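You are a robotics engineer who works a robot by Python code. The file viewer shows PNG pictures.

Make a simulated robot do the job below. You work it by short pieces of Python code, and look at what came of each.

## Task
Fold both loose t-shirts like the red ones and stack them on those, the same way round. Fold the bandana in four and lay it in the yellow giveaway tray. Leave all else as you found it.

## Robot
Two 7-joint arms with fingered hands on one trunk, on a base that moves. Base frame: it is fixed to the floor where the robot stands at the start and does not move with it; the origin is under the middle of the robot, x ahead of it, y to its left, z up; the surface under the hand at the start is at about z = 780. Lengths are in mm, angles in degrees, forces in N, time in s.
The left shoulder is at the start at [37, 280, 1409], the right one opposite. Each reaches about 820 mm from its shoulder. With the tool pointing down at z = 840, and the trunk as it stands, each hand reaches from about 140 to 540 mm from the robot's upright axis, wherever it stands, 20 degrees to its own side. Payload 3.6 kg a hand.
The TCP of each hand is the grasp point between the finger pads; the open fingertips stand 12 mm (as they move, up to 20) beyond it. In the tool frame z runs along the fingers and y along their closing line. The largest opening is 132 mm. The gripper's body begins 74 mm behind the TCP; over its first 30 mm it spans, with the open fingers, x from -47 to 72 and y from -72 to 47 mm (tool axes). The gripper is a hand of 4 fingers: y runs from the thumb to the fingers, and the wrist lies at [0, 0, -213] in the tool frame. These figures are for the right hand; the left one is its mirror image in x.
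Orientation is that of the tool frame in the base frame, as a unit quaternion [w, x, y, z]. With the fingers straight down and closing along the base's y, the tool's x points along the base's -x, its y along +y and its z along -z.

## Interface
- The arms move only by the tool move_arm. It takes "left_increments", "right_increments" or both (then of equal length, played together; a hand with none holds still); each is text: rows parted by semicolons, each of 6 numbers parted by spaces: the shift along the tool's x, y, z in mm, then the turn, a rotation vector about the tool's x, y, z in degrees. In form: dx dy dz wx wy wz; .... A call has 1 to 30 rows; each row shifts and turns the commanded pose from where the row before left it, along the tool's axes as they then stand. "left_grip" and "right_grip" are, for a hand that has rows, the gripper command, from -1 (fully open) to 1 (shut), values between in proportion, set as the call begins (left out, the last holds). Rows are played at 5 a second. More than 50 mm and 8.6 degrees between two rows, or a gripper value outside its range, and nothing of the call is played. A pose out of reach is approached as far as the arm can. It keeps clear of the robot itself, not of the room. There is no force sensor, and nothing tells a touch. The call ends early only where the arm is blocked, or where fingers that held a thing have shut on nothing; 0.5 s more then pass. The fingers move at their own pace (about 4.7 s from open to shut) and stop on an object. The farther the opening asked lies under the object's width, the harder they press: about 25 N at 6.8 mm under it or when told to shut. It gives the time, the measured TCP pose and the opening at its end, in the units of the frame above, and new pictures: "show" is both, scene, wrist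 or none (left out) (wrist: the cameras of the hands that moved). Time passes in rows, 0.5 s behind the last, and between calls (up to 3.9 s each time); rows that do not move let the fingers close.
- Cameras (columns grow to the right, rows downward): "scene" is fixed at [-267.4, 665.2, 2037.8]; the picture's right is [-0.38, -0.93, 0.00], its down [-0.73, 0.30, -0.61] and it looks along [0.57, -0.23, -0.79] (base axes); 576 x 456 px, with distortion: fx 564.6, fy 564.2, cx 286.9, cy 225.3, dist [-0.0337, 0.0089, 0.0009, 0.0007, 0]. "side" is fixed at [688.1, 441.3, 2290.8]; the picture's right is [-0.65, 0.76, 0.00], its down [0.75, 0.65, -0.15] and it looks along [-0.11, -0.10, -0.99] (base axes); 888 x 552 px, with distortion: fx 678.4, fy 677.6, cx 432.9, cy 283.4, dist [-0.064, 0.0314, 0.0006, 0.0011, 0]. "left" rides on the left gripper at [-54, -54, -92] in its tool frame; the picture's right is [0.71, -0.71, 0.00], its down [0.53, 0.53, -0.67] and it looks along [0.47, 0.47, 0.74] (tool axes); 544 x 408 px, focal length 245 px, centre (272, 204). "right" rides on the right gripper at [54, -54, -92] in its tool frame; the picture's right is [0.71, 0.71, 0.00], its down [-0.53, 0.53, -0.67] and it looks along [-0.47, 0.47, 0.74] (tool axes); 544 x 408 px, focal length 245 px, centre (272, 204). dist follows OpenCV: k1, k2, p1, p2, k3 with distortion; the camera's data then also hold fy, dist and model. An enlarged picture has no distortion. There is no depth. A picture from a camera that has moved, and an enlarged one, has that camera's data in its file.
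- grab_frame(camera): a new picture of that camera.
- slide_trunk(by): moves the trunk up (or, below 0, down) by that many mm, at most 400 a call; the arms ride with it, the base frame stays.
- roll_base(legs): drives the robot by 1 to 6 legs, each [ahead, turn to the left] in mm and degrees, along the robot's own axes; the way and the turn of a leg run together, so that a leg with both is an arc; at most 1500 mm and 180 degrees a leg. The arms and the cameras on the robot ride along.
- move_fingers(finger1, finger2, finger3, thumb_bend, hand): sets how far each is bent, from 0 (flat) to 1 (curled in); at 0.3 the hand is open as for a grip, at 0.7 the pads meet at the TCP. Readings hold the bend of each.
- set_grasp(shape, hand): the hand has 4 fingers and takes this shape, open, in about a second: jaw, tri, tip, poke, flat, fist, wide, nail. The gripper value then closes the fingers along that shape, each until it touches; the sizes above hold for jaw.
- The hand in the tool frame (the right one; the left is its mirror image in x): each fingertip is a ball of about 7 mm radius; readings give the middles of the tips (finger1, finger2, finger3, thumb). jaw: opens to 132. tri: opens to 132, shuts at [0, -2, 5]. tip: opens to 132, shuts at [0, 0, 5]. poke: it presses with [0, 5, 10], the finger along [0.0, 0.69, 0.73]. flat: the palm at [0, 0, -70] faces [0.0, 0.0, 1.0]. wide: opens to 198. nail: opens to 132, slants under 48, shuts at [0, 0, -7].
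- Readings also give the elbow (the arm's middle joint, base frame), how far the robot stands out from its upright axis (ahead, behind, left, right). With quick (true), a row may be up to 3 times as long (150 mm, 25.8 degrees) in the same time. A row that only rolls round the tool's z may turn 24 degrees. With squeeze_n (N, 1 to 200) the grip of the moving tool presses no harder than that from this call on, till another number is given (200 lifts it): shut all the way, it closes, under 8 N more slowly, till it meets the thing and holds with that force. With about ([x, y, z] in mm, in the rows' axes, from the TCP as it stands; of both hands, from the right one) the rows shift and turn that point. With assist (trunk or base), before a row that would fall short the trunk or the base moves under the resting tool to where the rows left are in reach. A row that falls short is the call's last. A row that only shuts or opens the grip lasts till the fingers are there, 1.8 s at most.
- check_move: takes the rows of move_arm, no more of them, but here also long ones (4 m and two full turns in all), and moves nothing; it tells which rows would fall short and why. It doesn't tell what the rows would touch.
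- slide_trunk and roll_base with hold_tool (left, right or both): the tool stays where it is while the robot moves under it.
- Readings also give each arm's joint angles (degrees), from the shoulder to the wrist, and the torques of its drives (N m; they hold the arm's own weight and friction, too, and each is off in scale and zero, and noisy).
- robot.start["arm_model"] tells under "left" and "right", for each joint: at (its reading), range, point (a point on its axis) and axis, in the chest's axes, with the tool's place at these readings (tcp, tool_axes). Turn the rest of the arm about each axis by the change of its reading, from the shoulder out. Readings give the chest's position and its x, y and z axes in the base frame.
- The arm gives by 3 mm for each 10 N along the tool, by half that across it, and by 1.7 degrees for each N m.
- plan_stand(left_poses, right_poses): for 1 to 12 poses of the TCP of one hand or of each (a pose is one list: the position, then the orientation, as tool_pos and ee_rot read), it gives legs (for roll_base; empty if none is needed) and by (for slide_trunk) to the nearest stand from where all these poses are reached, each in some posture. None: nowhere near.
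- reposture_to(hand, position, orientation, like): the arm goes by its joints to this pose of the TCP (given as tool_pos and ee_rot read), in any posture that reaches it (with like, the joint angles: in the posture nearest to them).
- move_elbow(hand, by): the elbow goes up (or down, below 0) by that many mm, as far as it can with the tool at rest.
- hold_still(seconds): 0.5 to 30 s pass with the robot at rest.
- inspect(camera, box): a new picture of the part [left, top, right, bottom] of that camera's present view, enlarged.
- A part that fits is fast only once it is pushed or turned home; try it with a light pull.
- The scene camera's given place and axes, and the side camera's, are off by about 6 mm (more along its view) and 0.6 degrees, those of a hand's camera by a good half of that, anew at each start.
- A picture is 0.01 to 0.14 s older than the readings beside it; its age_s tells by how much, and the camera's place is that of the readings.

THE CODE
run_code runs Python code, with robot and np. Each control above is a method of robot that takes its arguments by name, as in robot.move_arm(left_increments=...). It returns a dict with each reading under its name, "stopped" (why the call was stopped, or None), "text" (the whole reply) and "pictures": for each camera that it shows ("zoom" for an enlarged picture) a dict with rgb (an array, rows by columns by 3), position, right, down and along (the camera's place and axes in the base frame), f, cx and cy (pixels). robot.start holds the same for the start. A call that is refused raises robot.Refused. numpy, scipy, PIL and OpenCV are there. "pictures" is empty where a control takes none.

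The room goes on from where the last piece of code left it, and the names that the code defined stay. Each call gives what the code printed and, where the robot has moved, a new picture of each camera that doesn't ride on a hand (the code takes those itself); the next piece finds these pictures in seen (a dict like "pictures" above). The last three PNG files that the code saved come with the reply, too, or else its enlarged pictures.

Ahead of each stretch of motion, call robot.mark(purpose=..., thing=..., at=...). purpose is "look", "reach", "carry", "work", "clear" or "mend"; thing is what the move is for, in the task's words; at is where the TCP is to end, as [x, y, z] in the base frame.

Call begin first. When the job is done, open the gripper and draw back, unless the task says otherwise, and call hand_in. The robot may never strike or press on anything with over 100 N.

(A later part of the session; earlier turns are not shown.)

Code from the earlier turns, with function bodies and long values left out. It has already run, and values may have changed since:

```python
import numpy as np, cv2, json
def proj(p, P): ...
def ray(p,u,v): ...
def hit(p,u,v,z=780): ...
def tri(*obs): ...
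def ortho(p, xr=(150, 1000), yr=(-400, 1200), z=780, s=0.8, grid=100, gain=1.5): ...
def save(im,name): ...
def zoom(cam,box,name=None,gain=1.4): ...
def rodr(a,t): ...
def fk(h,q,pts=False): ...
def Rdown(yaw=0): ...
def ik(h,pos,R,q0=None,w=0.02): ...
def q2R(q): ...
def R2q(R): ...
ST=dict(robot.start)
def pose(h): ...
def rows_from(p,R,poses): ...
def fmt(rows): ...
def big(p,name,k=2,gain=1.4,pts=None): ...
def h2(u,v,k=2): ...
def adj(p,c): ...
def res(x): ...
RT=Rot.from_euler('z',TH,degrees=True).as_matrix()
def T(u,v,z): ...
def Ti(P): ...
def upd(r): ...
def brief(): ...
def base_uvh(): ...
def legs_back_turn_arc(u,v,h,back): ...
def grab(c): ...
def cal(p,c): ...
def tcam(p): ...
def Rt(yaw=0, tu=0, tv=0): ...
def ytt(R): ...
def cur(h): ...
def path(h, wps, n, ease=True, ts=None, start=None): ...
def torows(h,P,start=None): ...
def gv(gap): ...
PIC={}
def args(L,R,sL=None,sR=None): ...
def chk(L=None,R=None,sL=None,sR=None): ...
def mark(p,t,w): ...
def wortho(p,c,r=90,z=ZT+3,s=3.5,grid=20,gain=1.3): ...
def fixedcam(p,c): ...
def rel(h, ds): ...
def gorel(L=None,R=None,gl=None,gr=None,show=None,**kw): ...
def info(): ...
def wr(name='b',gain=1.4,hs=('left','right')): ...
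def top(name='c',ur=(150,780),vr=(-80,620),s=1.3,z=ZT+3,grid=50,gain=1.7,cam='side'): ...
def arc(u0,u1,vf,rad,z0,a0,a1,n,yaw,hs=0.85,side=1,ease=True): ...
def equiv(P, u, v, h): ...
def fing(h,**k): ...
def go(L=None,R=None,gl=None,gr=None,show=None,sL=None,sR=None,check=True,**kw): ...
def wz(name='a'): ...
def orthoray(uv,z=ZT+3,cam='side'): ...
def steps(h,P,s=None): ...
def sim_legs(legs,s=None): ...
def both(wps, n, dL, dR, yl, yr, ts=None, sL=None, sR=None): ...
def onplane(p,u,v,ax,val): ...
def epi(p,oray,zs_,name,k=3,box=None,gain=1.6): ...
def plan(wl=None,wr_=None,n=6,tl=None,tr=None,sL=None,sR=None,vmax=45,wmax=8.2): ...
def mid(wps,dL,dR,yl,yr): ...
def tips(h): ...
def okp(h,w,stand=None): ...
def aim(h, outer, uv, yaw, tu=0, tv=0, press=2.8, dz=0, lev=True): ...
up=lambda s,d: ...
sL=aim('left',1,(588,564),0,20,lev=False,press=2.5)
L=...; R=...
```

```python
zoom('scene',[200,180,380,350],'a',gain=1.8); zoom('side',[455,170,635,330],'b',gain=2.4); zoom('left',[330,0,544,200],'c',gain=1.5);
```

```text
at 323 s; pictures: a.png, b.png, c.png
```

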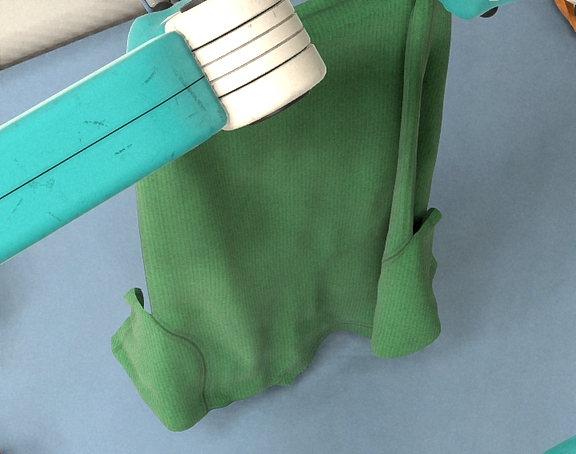

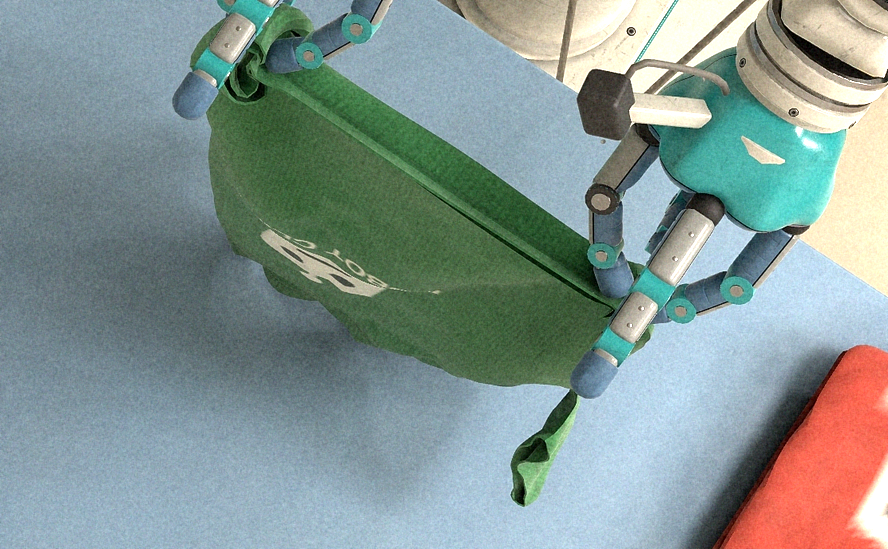

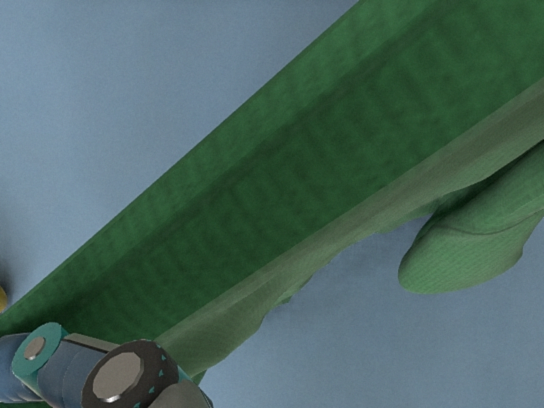

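```python
mark('mend','green t-shirt: lay it out face down',[160,450,1240])
r=upd(robot.roll_base(legs=[[-210,0]])); brief()
dL,dR=(0,105,2),(0,-105,-2)
wl,wr_=mid([[175,410,1252,38],[155,455,1232,36]],dL,dR,0,0)
L,R=plan(wl,wr_,6)
wl,wr_=mid([[225,400,1160,38],[295,355,1090,42],[365,338,1025,46]],dL,dR,0,0)
L2,R2=plan(wl,wr_,12,sL=L[-1],sR=R[-1])
print(chk(np.r_[L,L2],np.r_[R,R2]))
go(L,R); info()
zoom('scene',[200,230,420,440],'a',gain=1.8); zoom('side',[480,110,680,290],'b',gain=2.4);
```

```text
left uvz [ 202.4  463.4 1258.9] zaxis [ 0.64 -0.   -0.77] yaw -0.2 gap 85.0 q [91.7, 48.5, -66.1, 113.2, -116.5, 89.6, -8.4] elbow [   1.  744. 1393.]
right uvz [ 202.   254.8 1255.8] zaxis [ 0.65  0.   -0.76] yaw 0.1 gap 30.1 q [91.3, 41.8, -64.5, 110.9, 60.7, -95.1, -4.1] elbow [  33.  -32. 1382.]
t 324.8 base uv [-306.   330.4] h 1.2 chest [-306.  334. 1312.] bow 0.3 stopped None
True
left [ 152.3  559.5 1234.9    0.2   36.     0.1] gap 85.0 tips [[-0.8, 9.3, 6.1], [-0.2, -5.9, 2.8]] tq [7.0, 6.2, 3.98, 0.4, -0.33, 0.18, -0.08]
right [ 152.   350.1 1230.7    0.1   36.    -0.1] gap 30.1 tips [[0.0, 11.1, 6.4], [0.3, -3.5, 1.7]] tq [12.7, 3.81, 5.37, -0.63, -0.65, -0.43, -0.04]
t 327.3 stopped None
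at 328 s; pictures: scene, side, a.png, b.png
```

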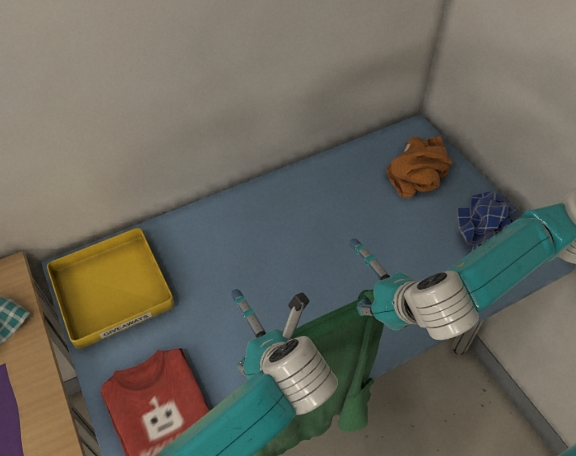

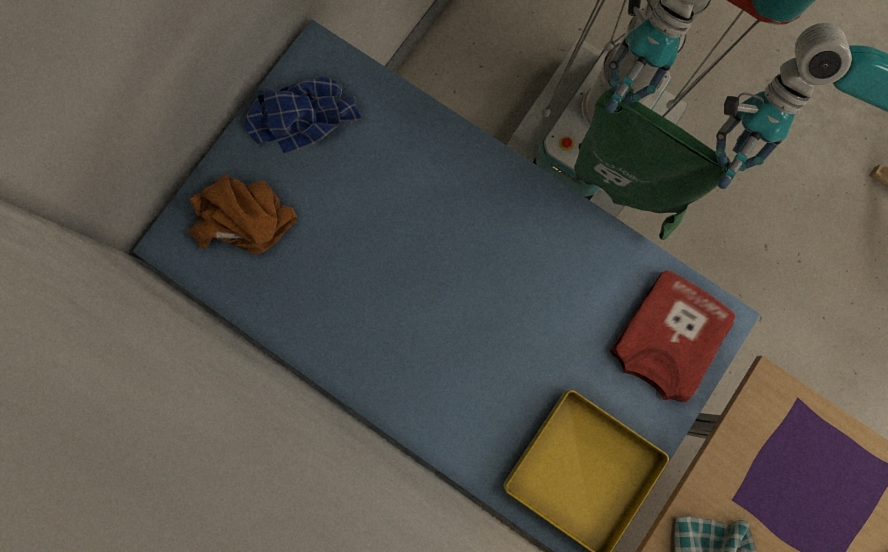

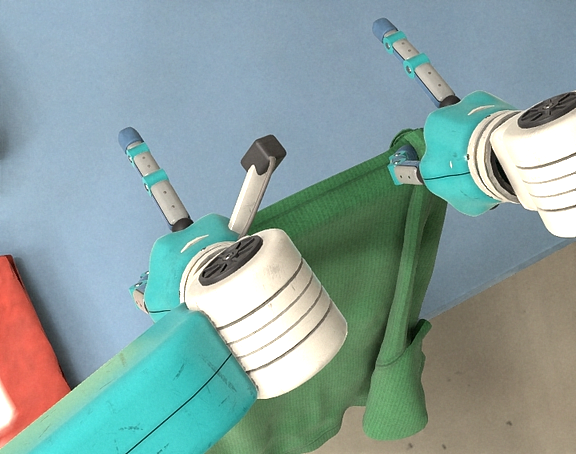

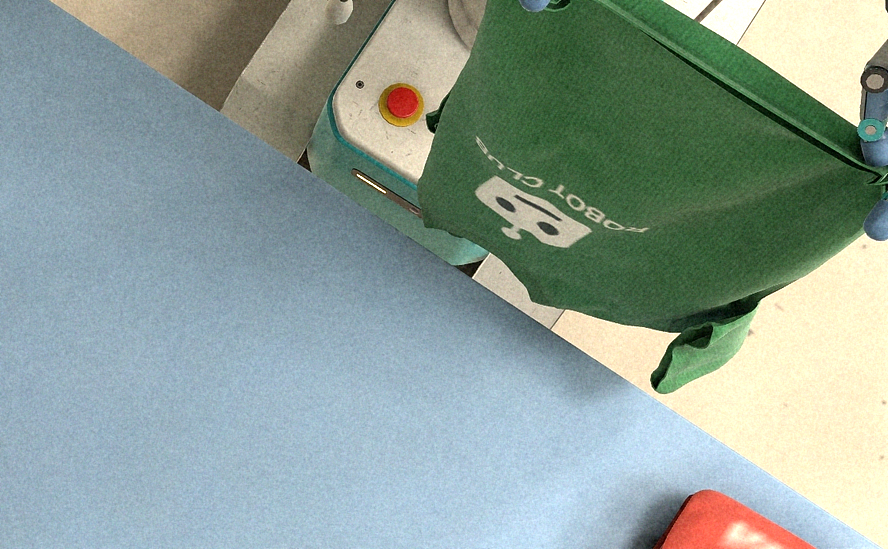

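```python
mark('mend','green t-shirt: lay it out face down',[350,300,1035])
wl,wr_=mid([[215,452,1200,37],[262,398,1140,40],[303,328,1085,43],[350,300,1035,46]],dL,dR,0,0)
L,R=plan(wl,wr_,11); go(L,R); info()
zoom('scene',[200,230,420,440],'a',gain=1.8); zoom('side',[440,130,660,330],'b',gain=2.4);
```

```text
left [ 350.1  404.3 1036.6   -0.1   45.9   -0. ] gap 85.0 tips [[-0.8, 9.3, 6.1], [-0.2, -5.9, 2.8]] tq [10.3, 5.71, 3.38, 1.64, -0.46, -0.07, -0.05]
right [ 351.3  195.4 1032.9   -0.    46.1    0. ] gap 30.1 tips [[0.0, 11.1, 6.4], [0.3, -3.5, 1.7]] tq [14.94, 4.13, 5.61, 0.4, -0.81, -0.46, 0.1]
t 331.5 stopped None
at 332 s; pictures: scene, side, a.png, b.png
```

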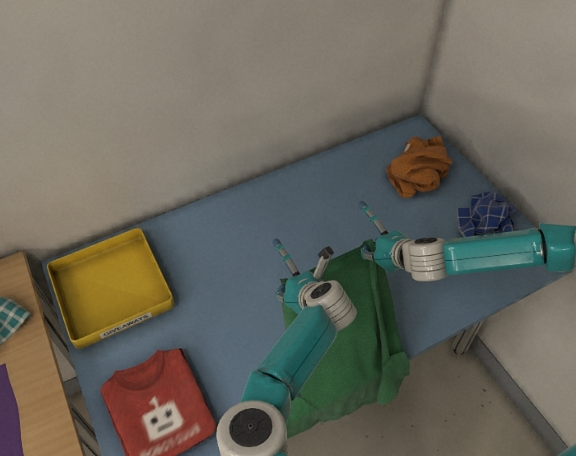

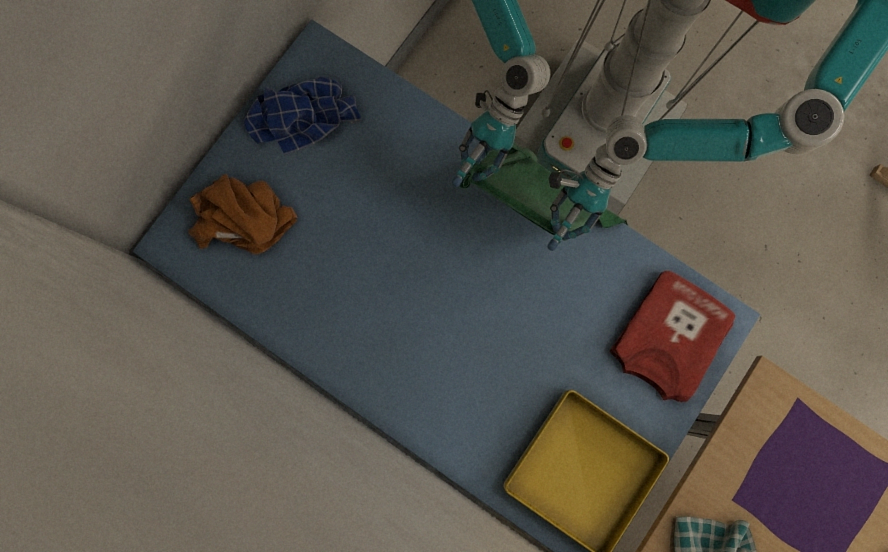

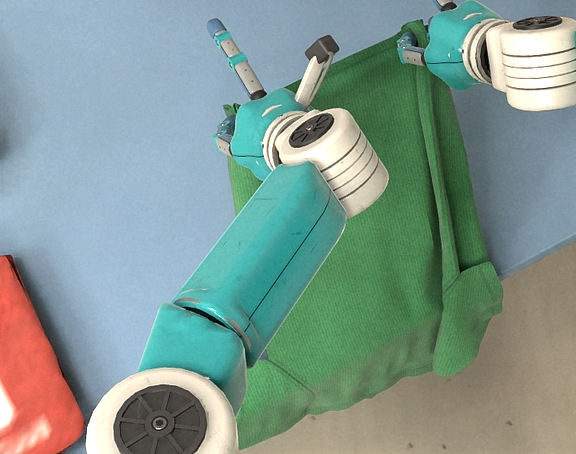

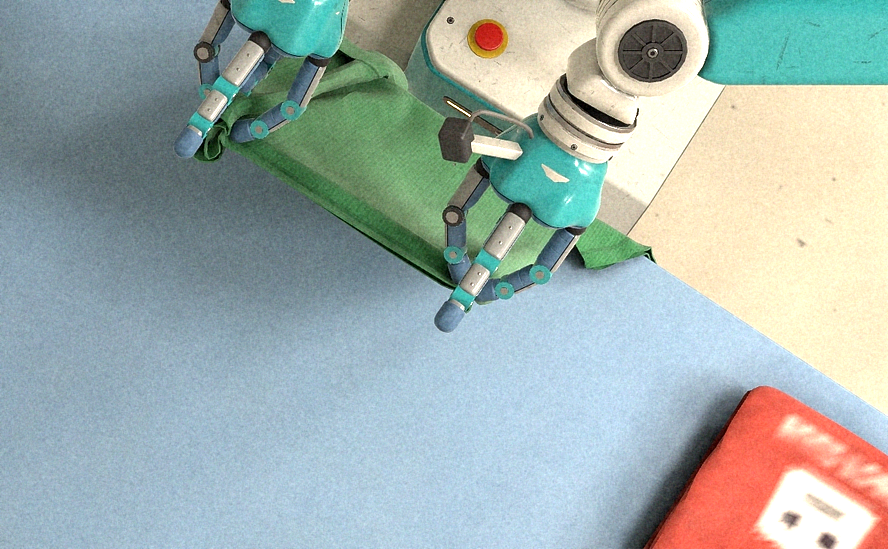

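```python
mark('mend','green t-shirt: lay it out face down',[470,302,1035])
r=upd(robot.roll_base(legs=[[120,0]])); brief()
top('a',ur=(100,600),vr=(0,640),s=1.3)
zoom('scene',[200,230,420,440],'b',gain=1.8);
```

```text
left uvz [ 468.9  406.8 1037.4] zaxis [ 0.72 -0.   -0.69] yaw -0.3 gap 85.0 q [74.5, 20.4, -77.9, 66.7, -145.9, 60.1, -13.8] elbow [ 147.  635. 1248.]
right uvz [ 470.2  197.5 1033.4] zaxis [ 0.72 -0.   -0.69] yaw -0.1 gap 30.1 q [72.3, 35.1, -81.0, 78.6, 34.4, -57.9, -10.4] elbow [ 150.  -25. 1261.]
t 333.7 base uv [-195.   336.9] h 1.3 chest [-189.  337. 1311.] bow 0.1 stopped None
at 334 s; pictures: scene, side, a.png, b.png
```

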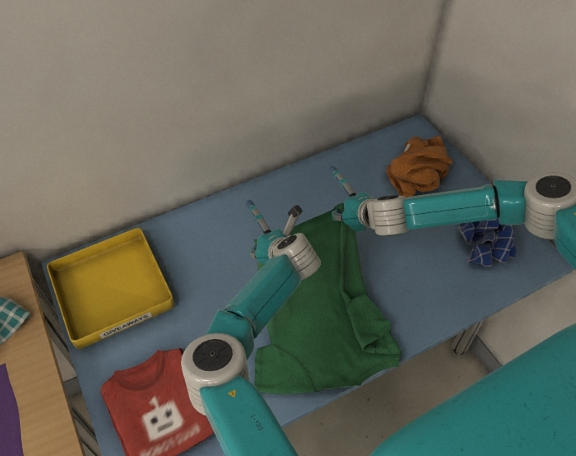

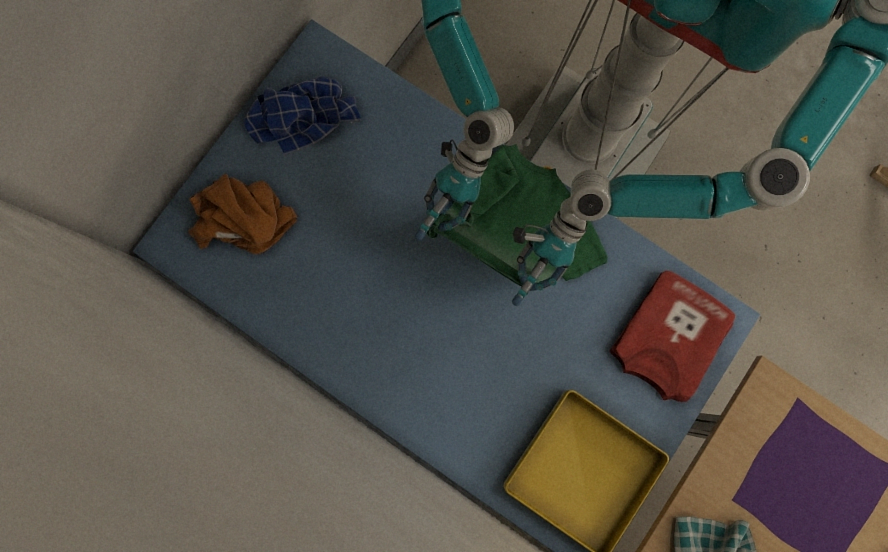

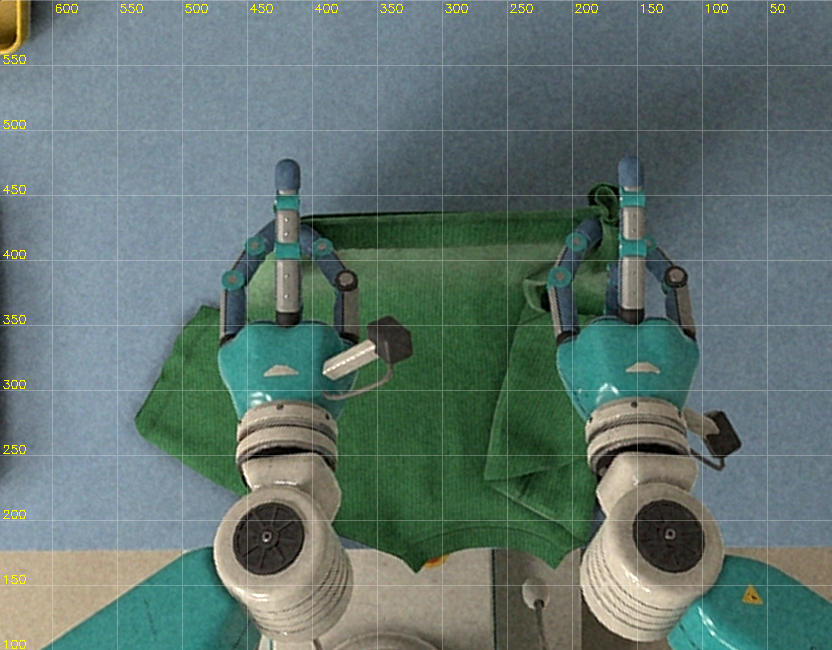

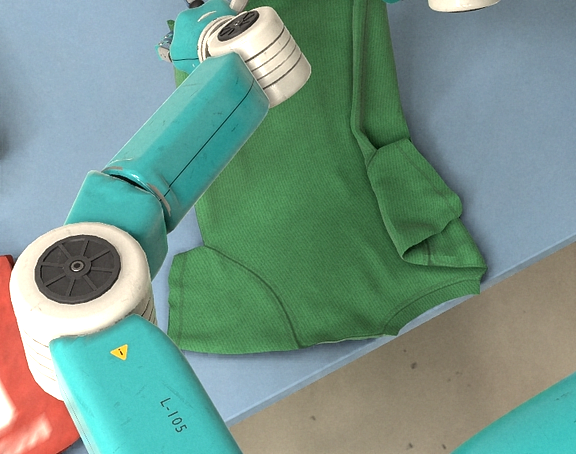

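```python
mark('mend','green t-shirt: lay it out face down',[638,296,806])
r=upd(robot.roll_base(legs=[[150,-3]],hold_tool='both')); brief()
r=upd(robot.slide_trunk(by=-240,hold_tool='both')); brief()
wl,wr_=mid([[545,300,950,36],[610,298,860,30],[638,297,806,27]],(0,106,2),(0,-106,-2),0,0)
L,R=plan(wl,wr_,9); go(L,R,show='wrist'); info()
top('a',ur=(120,720),vr=(40,620),s=1.5)
zoom('scene',[200,190,440,420],'b',gain=1.8);
```

```text
left uvz [ 470.   405.8 1036.8] zaxis [ 0.72 -0.01 -0.69] yaw -0.5 gap 85.0 q [67.8, 32.4, -80.7, 109.0, -156.1, 86.1, 6.7] elbow [ 297.  693. 1233.]
right uvz [ 470.2  197.  1032.5] zaxis [ 0.72  0.   -0.7 ] yaw -0.2 gap 30.1 q [67.4, 41.4, -82.7, 112.8, 24.0, -78.2, 4.7] elbow [ 261.  -79. 1249.]
t 337.8 base uv [-38.9 340.9] h -1.7 chest [ -38.  339. 1312.] bow 0.2 stopped None
left uvz [ 468.9  405.7 1038.1] zaxis [ 0.72 -0.01 -0.69] yaw -0.6 gap 85.0 q [92.2, 39.9, -58.3, 115.7, -126.4, 103.4, -3.2] elbow [ 326.  689. 1124.]
right uvz [ 469.3  196.9 1033.2] zaxis [ 0.72 -0.   -0.7 ] yaw -0.4 gap 30.1 q [93.0, 51.4, -62.5, 120.1, 58.0, -93.0, -5.7] elbow [ 276.  -87. 1144.]
t 342.4 base uv [-38.9 340.9] h -1.7 chest [ -26.  339. 1070.] bow 3.7 stopped None
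left [637.2 402.6 806.4   0.4  26.9   0.2] gap 85.0 tips [[-0.8, 9.3, 6.1], [-0.2, -5.9, 2.8]] tq [11.08, 7.62, 2.89, 1.45, -0.41, 0.04, -0.05]
right [638.2 191.4 803.9   0.3  27.2   0.3] gap 30.1 tips [[0.0, 11.1, 6.4], [0.3, -3.5, 1.7]] tq [15.95, 3.9, 4.82, 0.12, -0.58, -0.24, -0.03]
t 345.0 stopped None
at 345 s; pictures: scene, side, a.png, b.png
```

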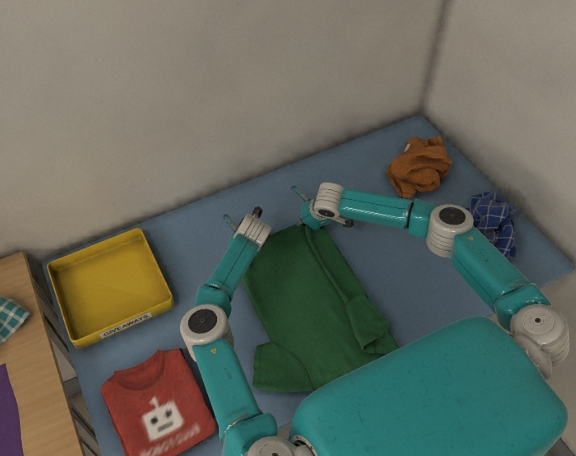

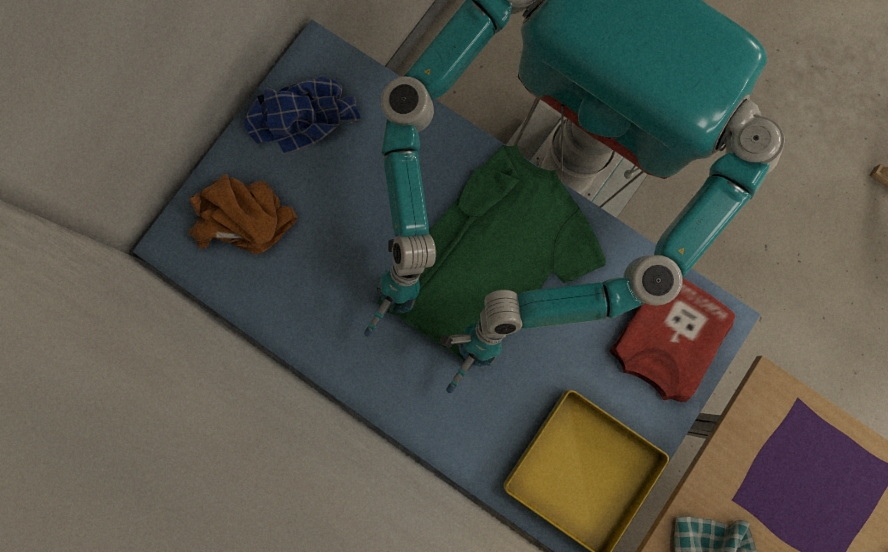

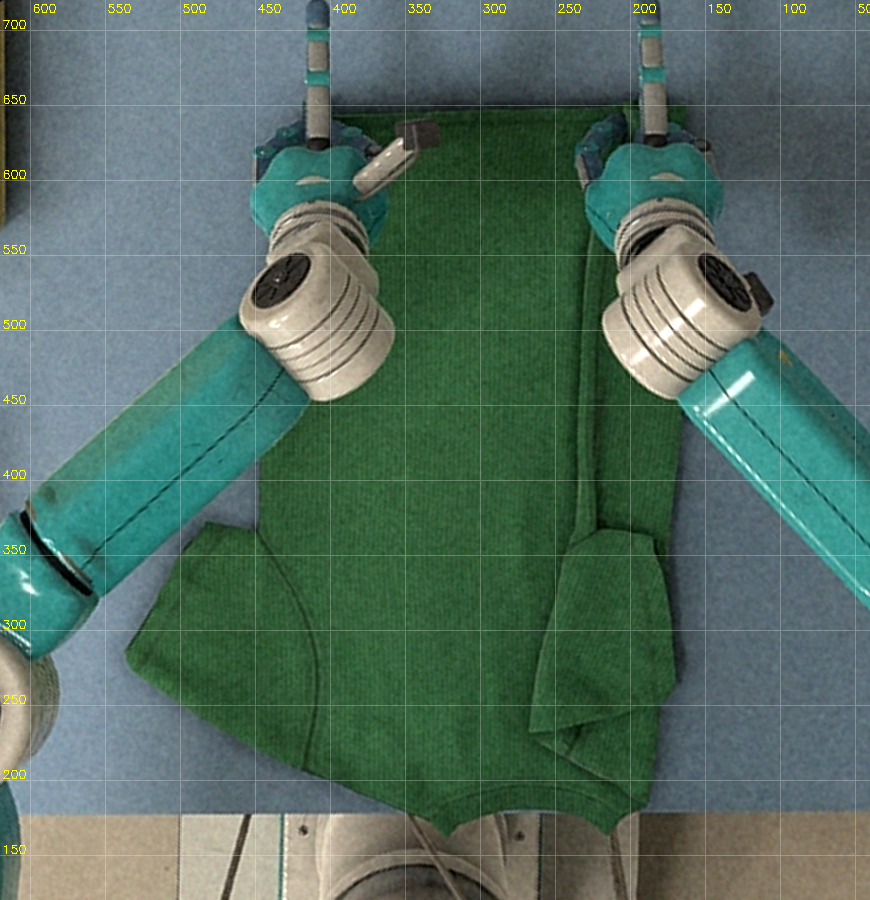

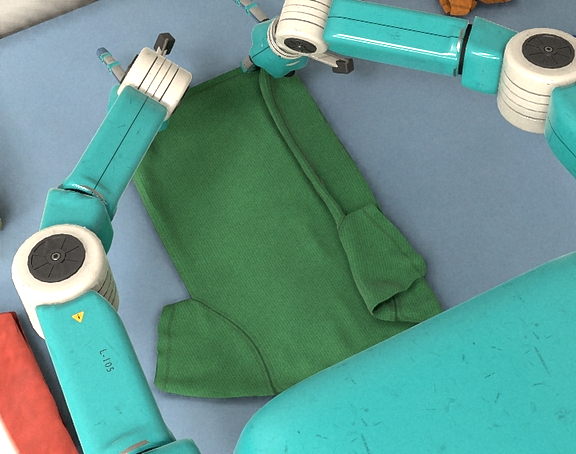

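```python
for st in([-39,341,-1.7],[-10,342,4],[0,342,3]):
    print(st)
    print(' R pinch',okp('right',[632,420,792,0,27,0],st),'|',okp('right',[632,420,792,0,35,0],st))
    print(' R end',okp('right',[632,330,818,0,25,40],st))
    print(' L pinch',okp('left',[288,501,794,0,0,0],st))
    print(' L end',okp('left',[288,280,825,0,0,25],st),'|',okp('left',[288,275,825,0,0,10],st))
```

```text
[-39, 341, -1.7]
 R pinch row 5, 6, 7, 8 (row 5: the arm is stretched; short by 20.0 mm and 0.0 degrees; no clear posture reaches the last pose from here; it does with the base | row 5, 6, 7, 8 (row 5: the arm would meet the other arm; short by 16.0 mm and 1.0 degrees; no clear posture reaches the last pose from here; it does w
 R end ok
 L pinch ok
 L end ok | ok
[-10, 342, 4]
 R pinch row 6, 7, 8 (row 6: the arm would meet the other arm; short by 3.0 mm and 0.0 degrees; the last pose is in reach with the trunk moved by -150.0 mm; wi | row 7, 8 (row 7: the arm would meet the other arm; short by 10.0 mm and 1.0 degrees; the last pose is in reach with the trunk moved by -150.0 mm; with
 R end ok
 L pinch ok
 L end row 7, 8 (row 7: the arm would meet the robot's body; short by 11.0 mm and 1.0 degrees; the last pose is in reach with the trunk moved by -250.0 mm; w | ok
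[0, 342, 3]
 R pinch row 6, 7, 8 (row 6: the arm would meet the other arm; short by 9.0 mm and 0.0 degrees; the last pose is in reach with the trunk moved by -200.0 mm; wi | row 7, 8 (row 7: the arm would meet the other arm; short by 13.0 mm and 1.0 degrees; the last pose is in reach with the trunk moved by -200.0 mm; with
 R end ok
 L pinch ok
 L end row 8 (row 8: the arm would meet the robot's body; short by 33.0 mm and 3.0 degrees; the last pose is in reach with the trunk moved by -250.0 mm; with | ok
at 345 s; pictures: scene, side
```

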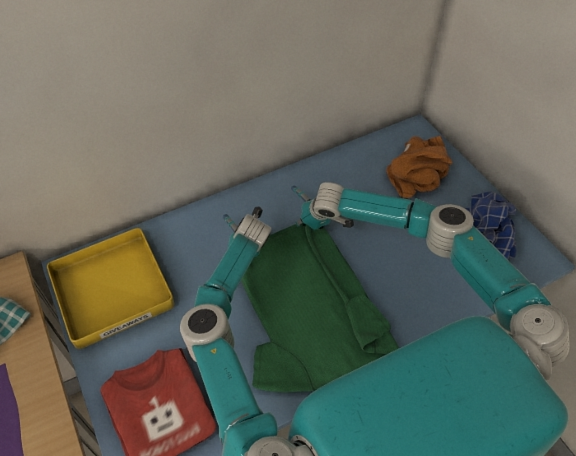

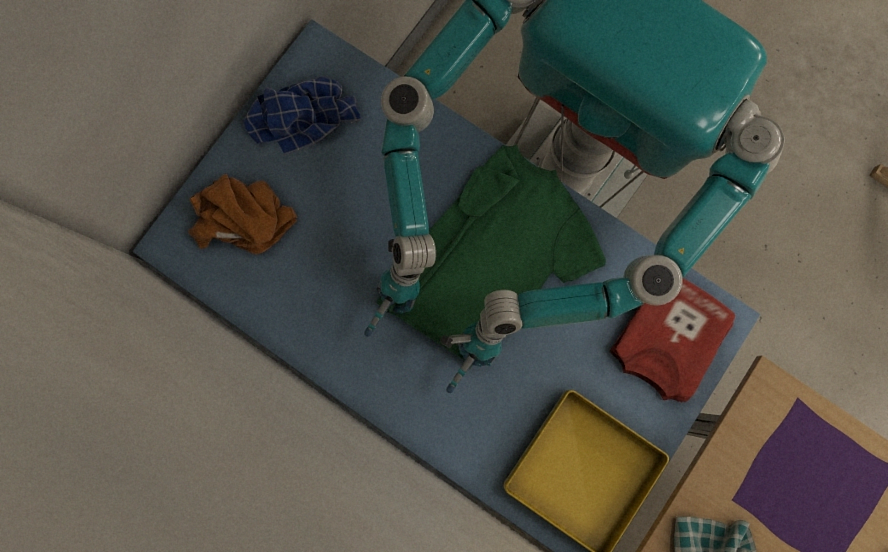

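```python
mark('reach','green t-shirt: left sleeve tip and left hem corner',[288,501,825])
fing('left',finger2=0.56,thumb_bend=0.56); fing('right',finger2=0.58,thumb_bend=0.58)
L,R=plan([[628,408,850,0,25,0],[450,480,880,0,10,0],[292,501,826,0,0,0]],[[632,190,848,0,28,0],[618,250,868,0,32,0],[612,345,860,0,36,0]],n=11,tl=[.17,.6,1],tr=[.2,.6,1])
go(L,R,show='wrist'); info()
for tu in(30,35,40): print(tu,okp('right',[632,420,792,0,tu,0]))
top('a',ur=(120,720),vr=(40,620),s=1.5)
save(wortho(PIC['left'],(300,495),r=80,s=4),'b')
```

```text
left [0.0, 0.57, 1.0, 0.56] [[-99.4, -0.2, -11.1], [-0.8, 28.8, 4.9], [-16.6, -0.9, -38.4], [0.2, -26.9, 3.9]]
right [1.0, 0.57, 0.01, 0.57] [[-17.0, 0.0, -37.5], [0.4, 28.1, 6.5], [-98.3, -0.5, -10.5], [-0.4, -26.0, 3.5]]
left [292.  502.8 826.1  -0.2   0.1  -0.5] gap 89.4 tips [[-0.8, 28.8, 4.9], [-0.7, -30.2, 5.2]] tq [6.93, 5.18, 3.7, 2.22, 0.15, -0.14, -0.16]
right [612.7 345.1 859.5  -0.4  35.8  -0.2] gap 40.3 tips [[0.4, 28.1, 6.5], [0.0, -28.0, 4.1]] tq [15.78, 2.7, 4.52, 0.57, -0.5, 0.3, -0.04]
t 351.3 stopped None
30 row 4, 5, 6, 7, 8 (row 4: the arm would meet the robot's body; short by 8.0 mm and 0.0 degrees; no clear posture reaches the last pose from here; it d
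35 row 5, 6, 7, 8 (row 5: the arm would meet the robot's body; short by 17.0 mm and 0.0 degrees; no clear posture reaches the last pose from here; it doe
40 row 5, 6, 7, 8 (row 5: the arm would meet the robot's body; short by 12.0 mm and 0.0 degrees; no clear posture reaches the last pose from here; it doe
at 351 s; pictures: scene, side, a.png, b.png
```

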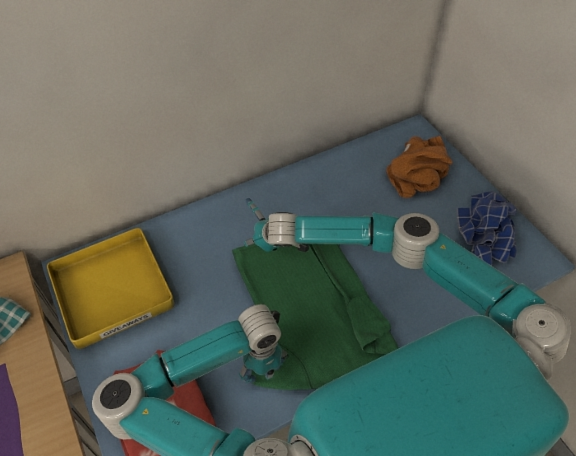

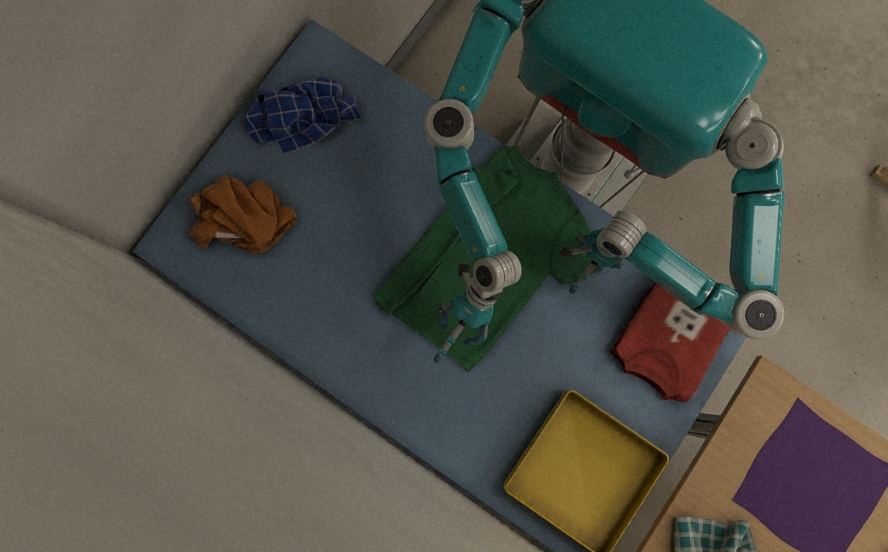

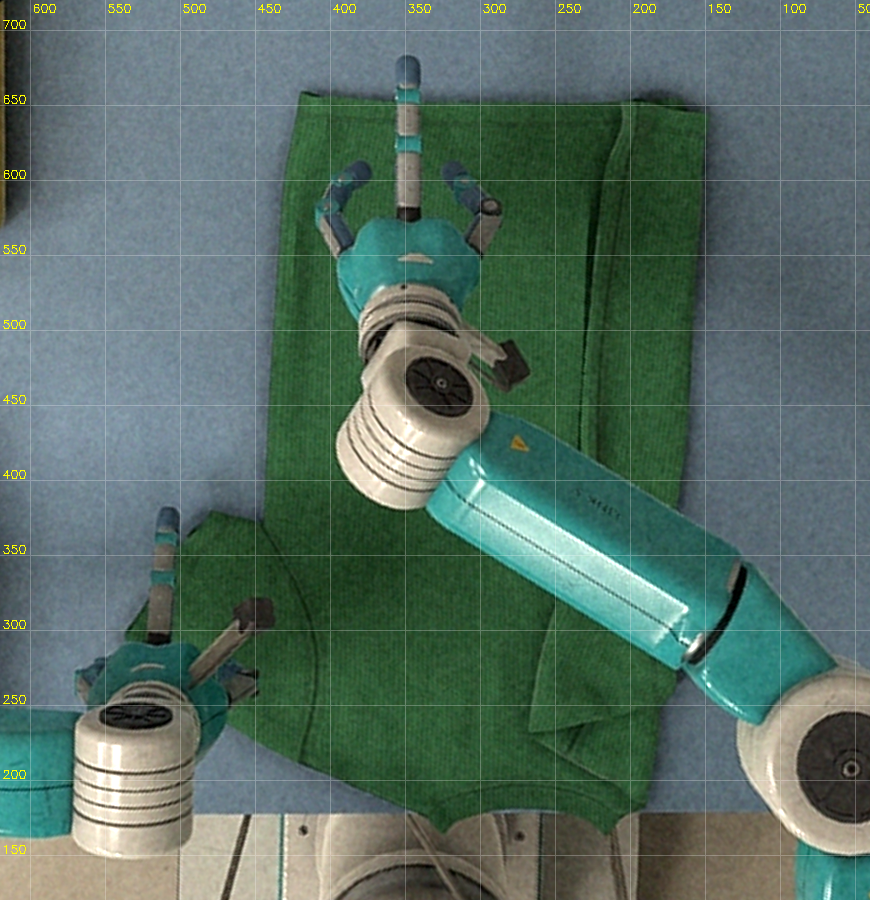

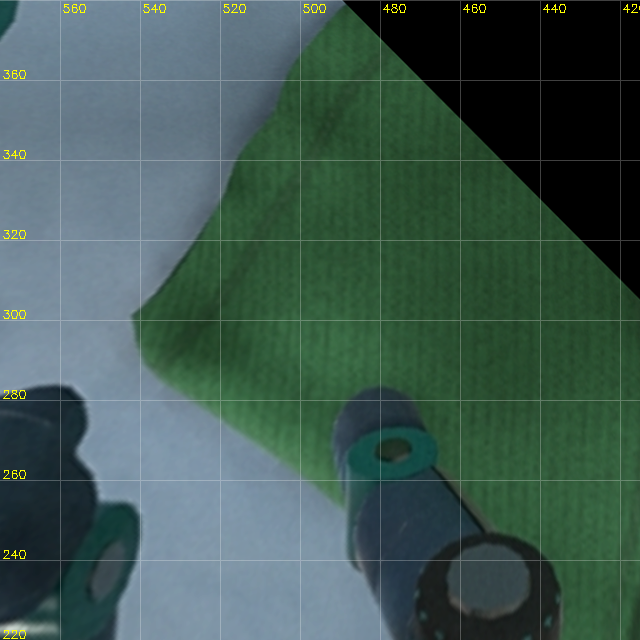

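```python
for tu,tv in((30,0),(35,0),(25,0)):
    s_=aim('right',1,(636,416),0,tu,tv,lev=False); print(np.round(s_,1),okp('right',s_))
print(ST['right_fingertips'])
top('a',ur=(560,690),vr=(330,470),s=5,grid=20,gain=2.0)
save(wortho(PIC['right'],(630,400),r=70,s=4),'b')
```

```text
[633.1 387.9 790.9   0.   30.    0. ] row 5, 6, 7, 8 (row 5: the arm would meet the robot's body; short by 9.0 mm and 1.0 degrees; the last pose is in reach with the trunk moved by -300.0 
[632.6 387.9 790.7   0.   35.    0. ] row 6, 7, 8 (row 6: the arm would meet the robot's body; short by 12.0 mm and 0.0 degrees; the last pose is in reach with the trunk moved by -100.0 mm
[633.6 387.9 791.2   0.   25.    0. ] row 5, 6, 7, 8 (row 5: the arm would meet the robot's body; short by 13.0 mm and 2.0 degrees; no clear posture reaches the last pose from here; it doe
[[-17.0, 0.0, -37.5], [0.4, 28.1, 6.5], [-98.3, -0.5, -10.5], [0.0, -28.0, 4.1]]
at 351 s; pictures: scene, side, a.png, b.png
```

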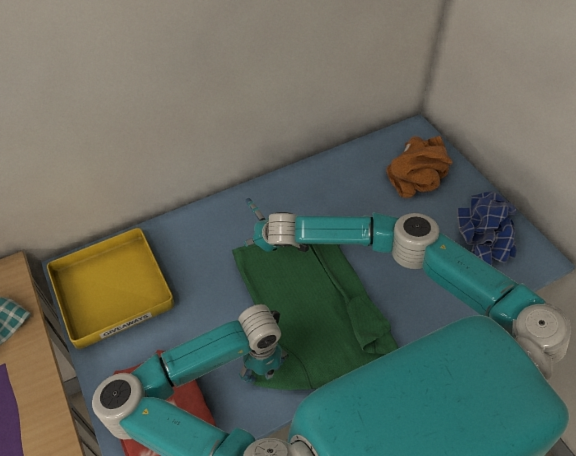

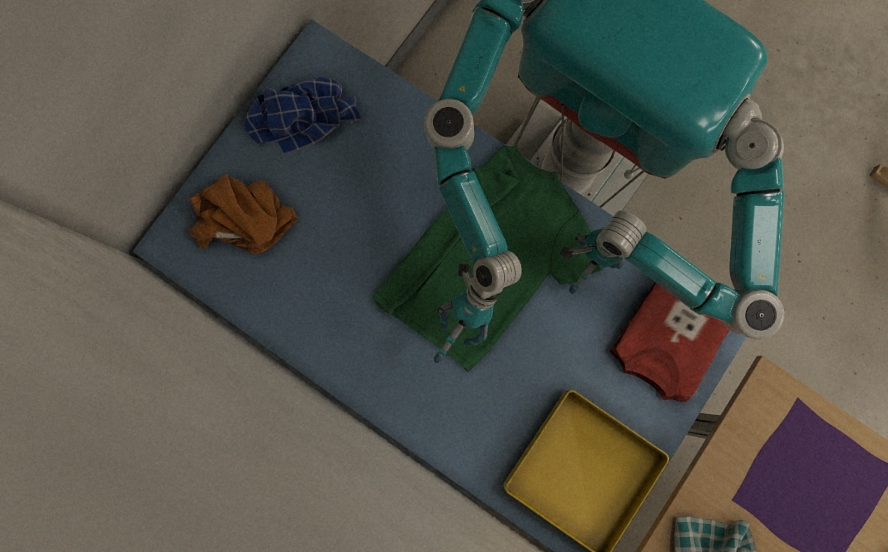

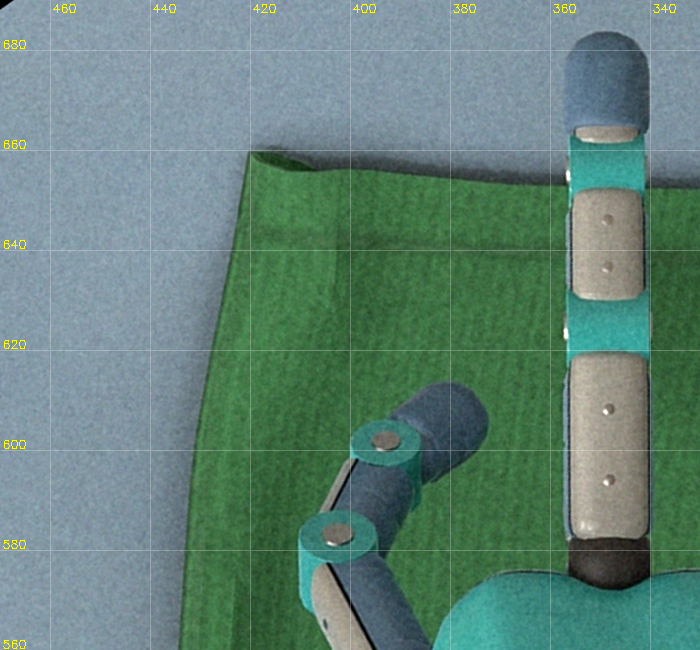

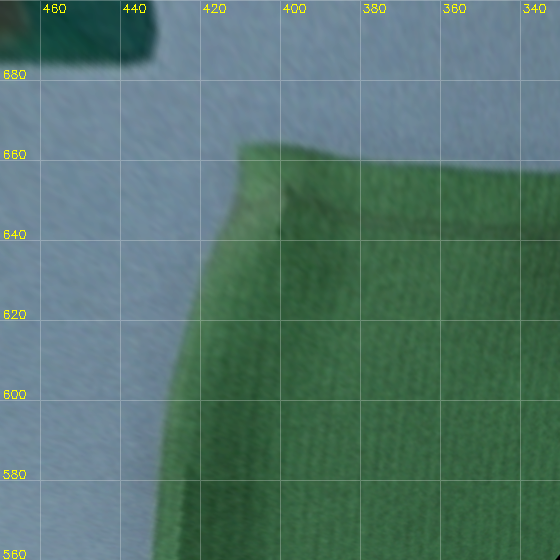

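```python
mark('reach','green t-shirt: left hem corner',[630,388,860])
r=upd(robot.roll_base(legs=[[22,4]],hold_tool='left')); brief()
for h in('left','right'): PIC[h]=grab(h)
save(np.hstack([wortho(PIC['left'],(300,495),r=70,s=4),wortho(PIC['right'],(630,400),r=70,s=4)]),'a')
s_=aim('right',1,(636,411),0,30,0,lev=False); print(np.round(s_,1),okp('right',s_))
```

```text
left uvz [292.6 501.7 825.6] zaxis [-0. -0. -1.] yaw 0.0 gap 89.4 q [67.0, 49.1, -63.9, 132.9, -101.1, 95.8, 2.4] elbow [ 276.  790. 1016.]
right uvz [632.5 389.9 859.5] zaxis [ 0.58  0.04 -0.81] yaw 4.1 gap 40.3 q [88.9, 8.8, -71.8, 52.1, 51.2, -69.6, -25.4] elbow [ 346.  141. 1053.]
t 353.1 base uv [-19.8 332.6] h 2.2 chest [  -4.  335. 1072.] bow 3.7 stopped None
[633.1 382.9 790.9   0.   30.    0. ] ok
at 353 s; pictures: scene, side, a.png
```

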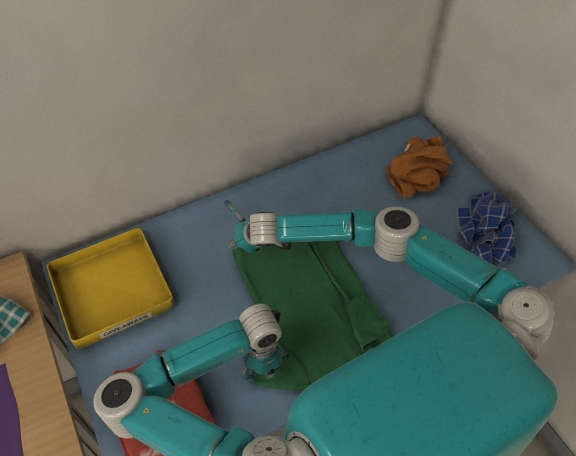

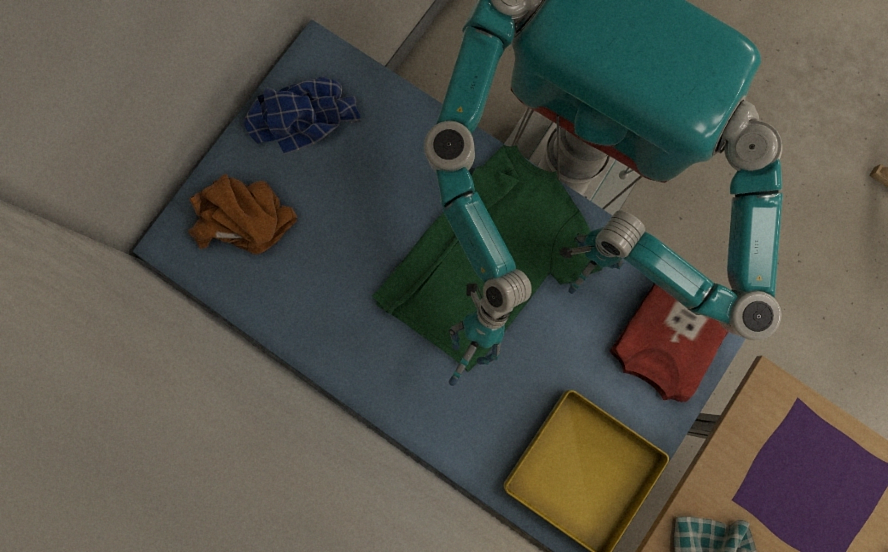

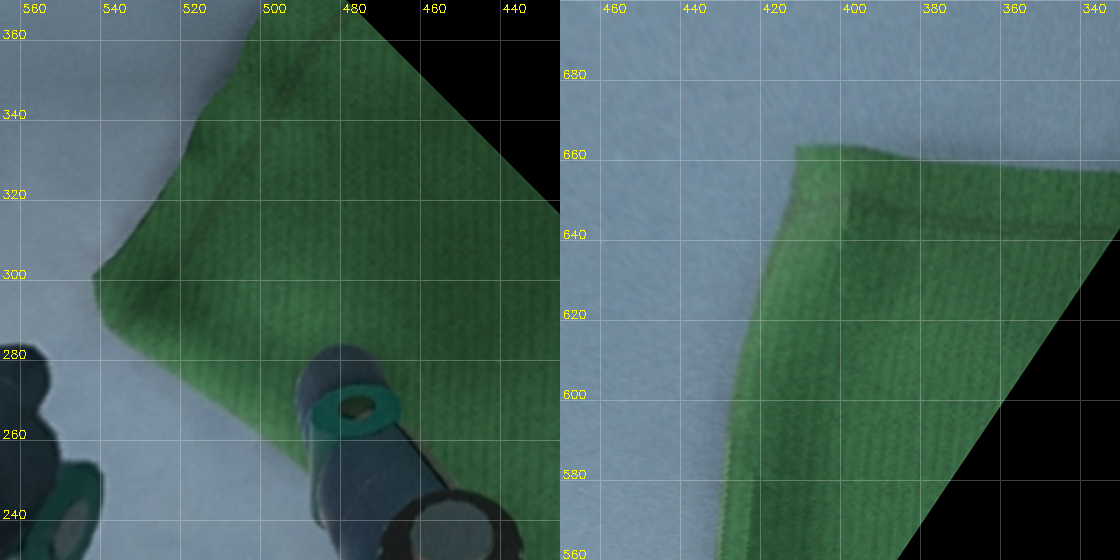

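```python
sL=aim('left',1,(297,530),0,0,0,lev=False,press=2.5); sR=aim('right',1,(638,409),0,30,1.5,lev=False,press=2.6)
mark('reach','green t-shirt: left sleeve tip and left hem corner',sL)
L,R=plan([up(sL,12),sL],[up(sR,20),sR],n=5); go(L,R); print(tips('left')[1::2].round(1),tips('right')[1::2].round(1))
mark('work','green t-shirt',sL)
fing('left',finger2=0.74,thumb_bend=0.735); fing('right',finger2=0.745,thumb_bend=0.735); wz('a')
top('b',ur=(120,720),vr=(40,620),s=1.5);
```

```text
[[296.7 529.7 791.2]
 [296.5 470.7 791.1]] [[637.3 409.8 787.4]
 [637.  353.7 788.4]]
left [0.0, 0.69, 1.0, 0.73] [[-99.4, -0.2, -11.1], [-0.1, 9.5, 3.9], [-16.6, -0.9, -38.4], [0.3, -5.2, 3.8]]
right [1.0, 0.69, 0.01, 0.72] [[-17.0, 0.0, -37.5], [-0.5, 8.8, 4.3], [-98.3, -0.5, -10.5], [-0.1, -4.5, 4.2]]
at 357 s; pictures: scene, side, a.png, b.png
```

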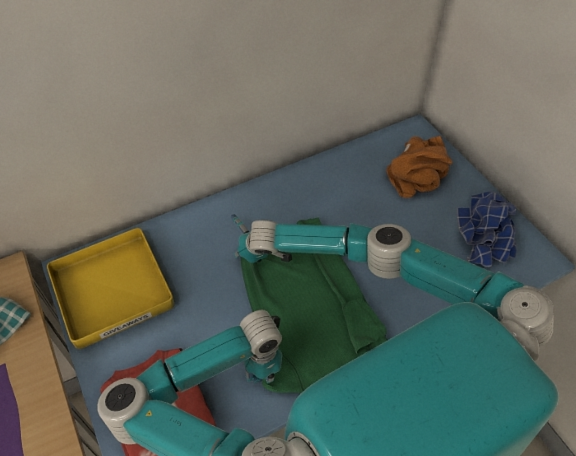

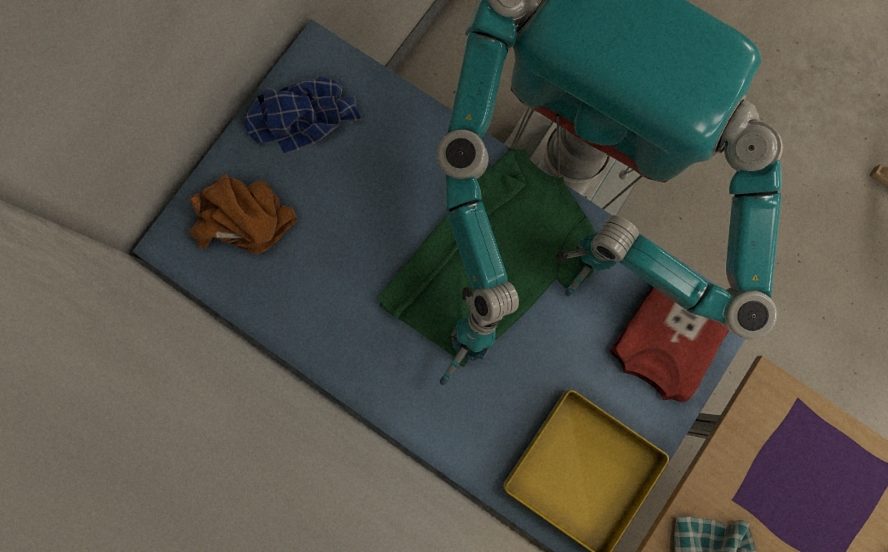

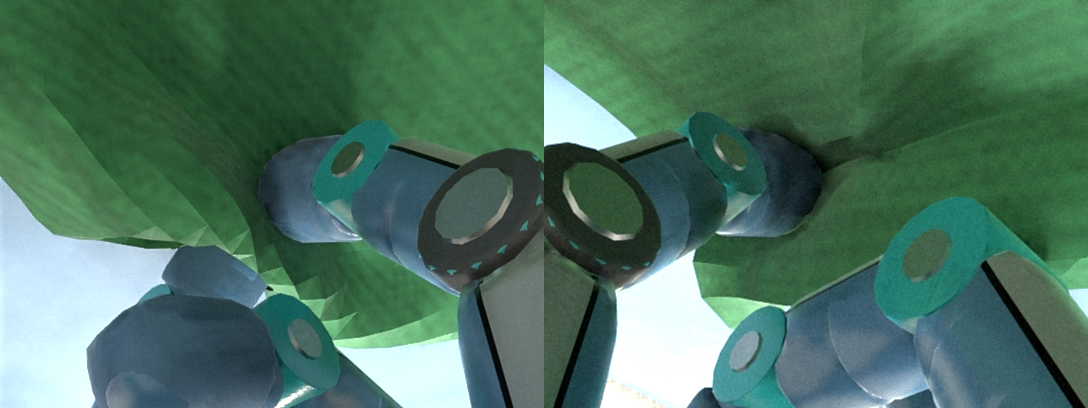

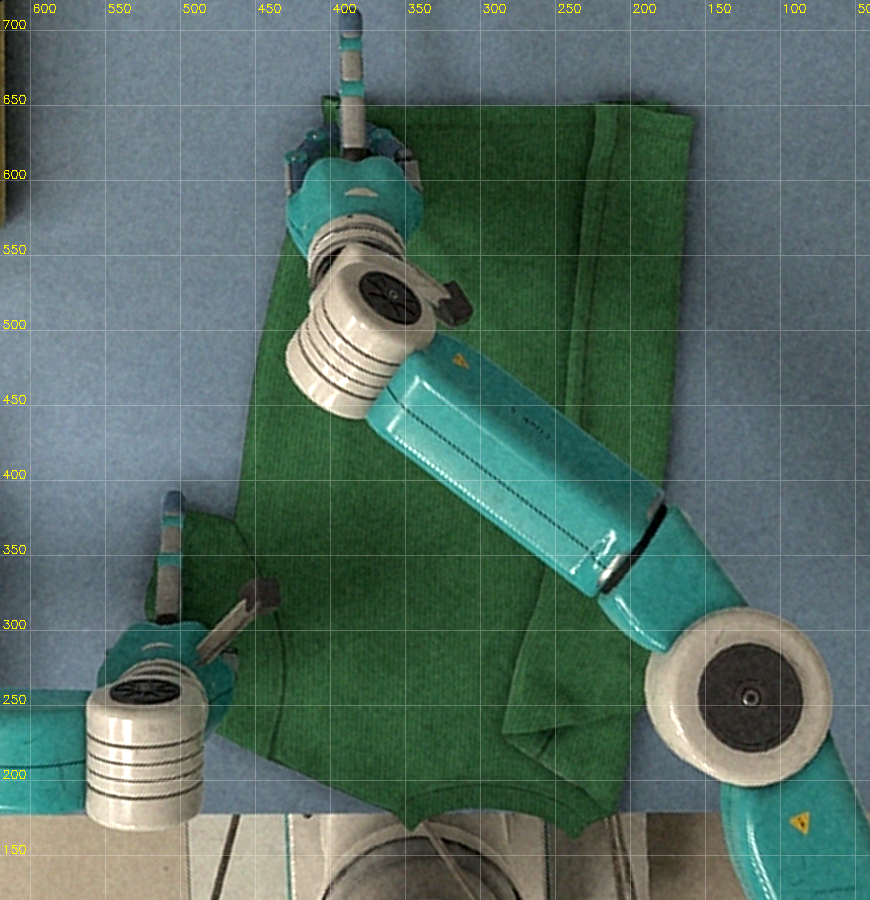

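```python
def camz(h,w):
    o=np.array([54 if h=='right' else -54,-54,-92.]); return (w[2]+((RT.T@Rt(*w[3:]))@o)[2]).round(0)
wl=[[296,486,832,0,0,3],[293,445,870,0,0,8],[289,390,882,0,0,14],[286,345,862,0,0,18],[284,318,835,0,0,20]]
wr_=[[635,378,806,0,28,8],[634,366,820,0,24,18],[633,352,828,0,20,28],[632,338,827,0,16,38],[631,327,822,0,13,45]]
print([camz('right',w) for w in wr_],[camz('left',w) for w in wl])
ts=[.2,.42,.62,.82,1]
L,R=plan(wl,wr_,n=11,tl=ts,tr=ts,sL=sL,sR=sR)
mark('work','green t-shirt: fold the left side in',L[-1])
go(L,R,sL=sL,sR=sR,show='wrist'); info()
top('a',ur=(120,720),vr=(40,620),s=1.5); zoom('scene',[220,190,420,420],'b',gain=1.8); wr('c')
```

```text
[np.float64(854.0), np.float64(862.0), np.float64(861.0), np.float64(850.0), np.float64(836.0)] [np.float64(921.0), np.float64(954.0), np.float64(958.0), np.float64(933.0), np.float64(903.0)]
left [283.2 318.4 835.3   0.1  -0.2  19.8] gap 85.0 tips [[0.3, 9.4, 5.6], [0.2, -5.5, 3.5]] tq [7.35, 5.63, 3.89, 1.71, 0.02, -0.02, -0.03]
right [630.7 327.3 822.7   0.   13.2  45.1] gap 30.9 tips [[-0.5, 8.8, 4.3], [-0.1, -4.3, 2.6]] tq [15.99, 2.83, 4.47, 3.58, 0.52, 0.51, 0.03]
t 359.4 stopped None
at 360 s; pictures: scene, side, a.png, b.png, c.png
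```

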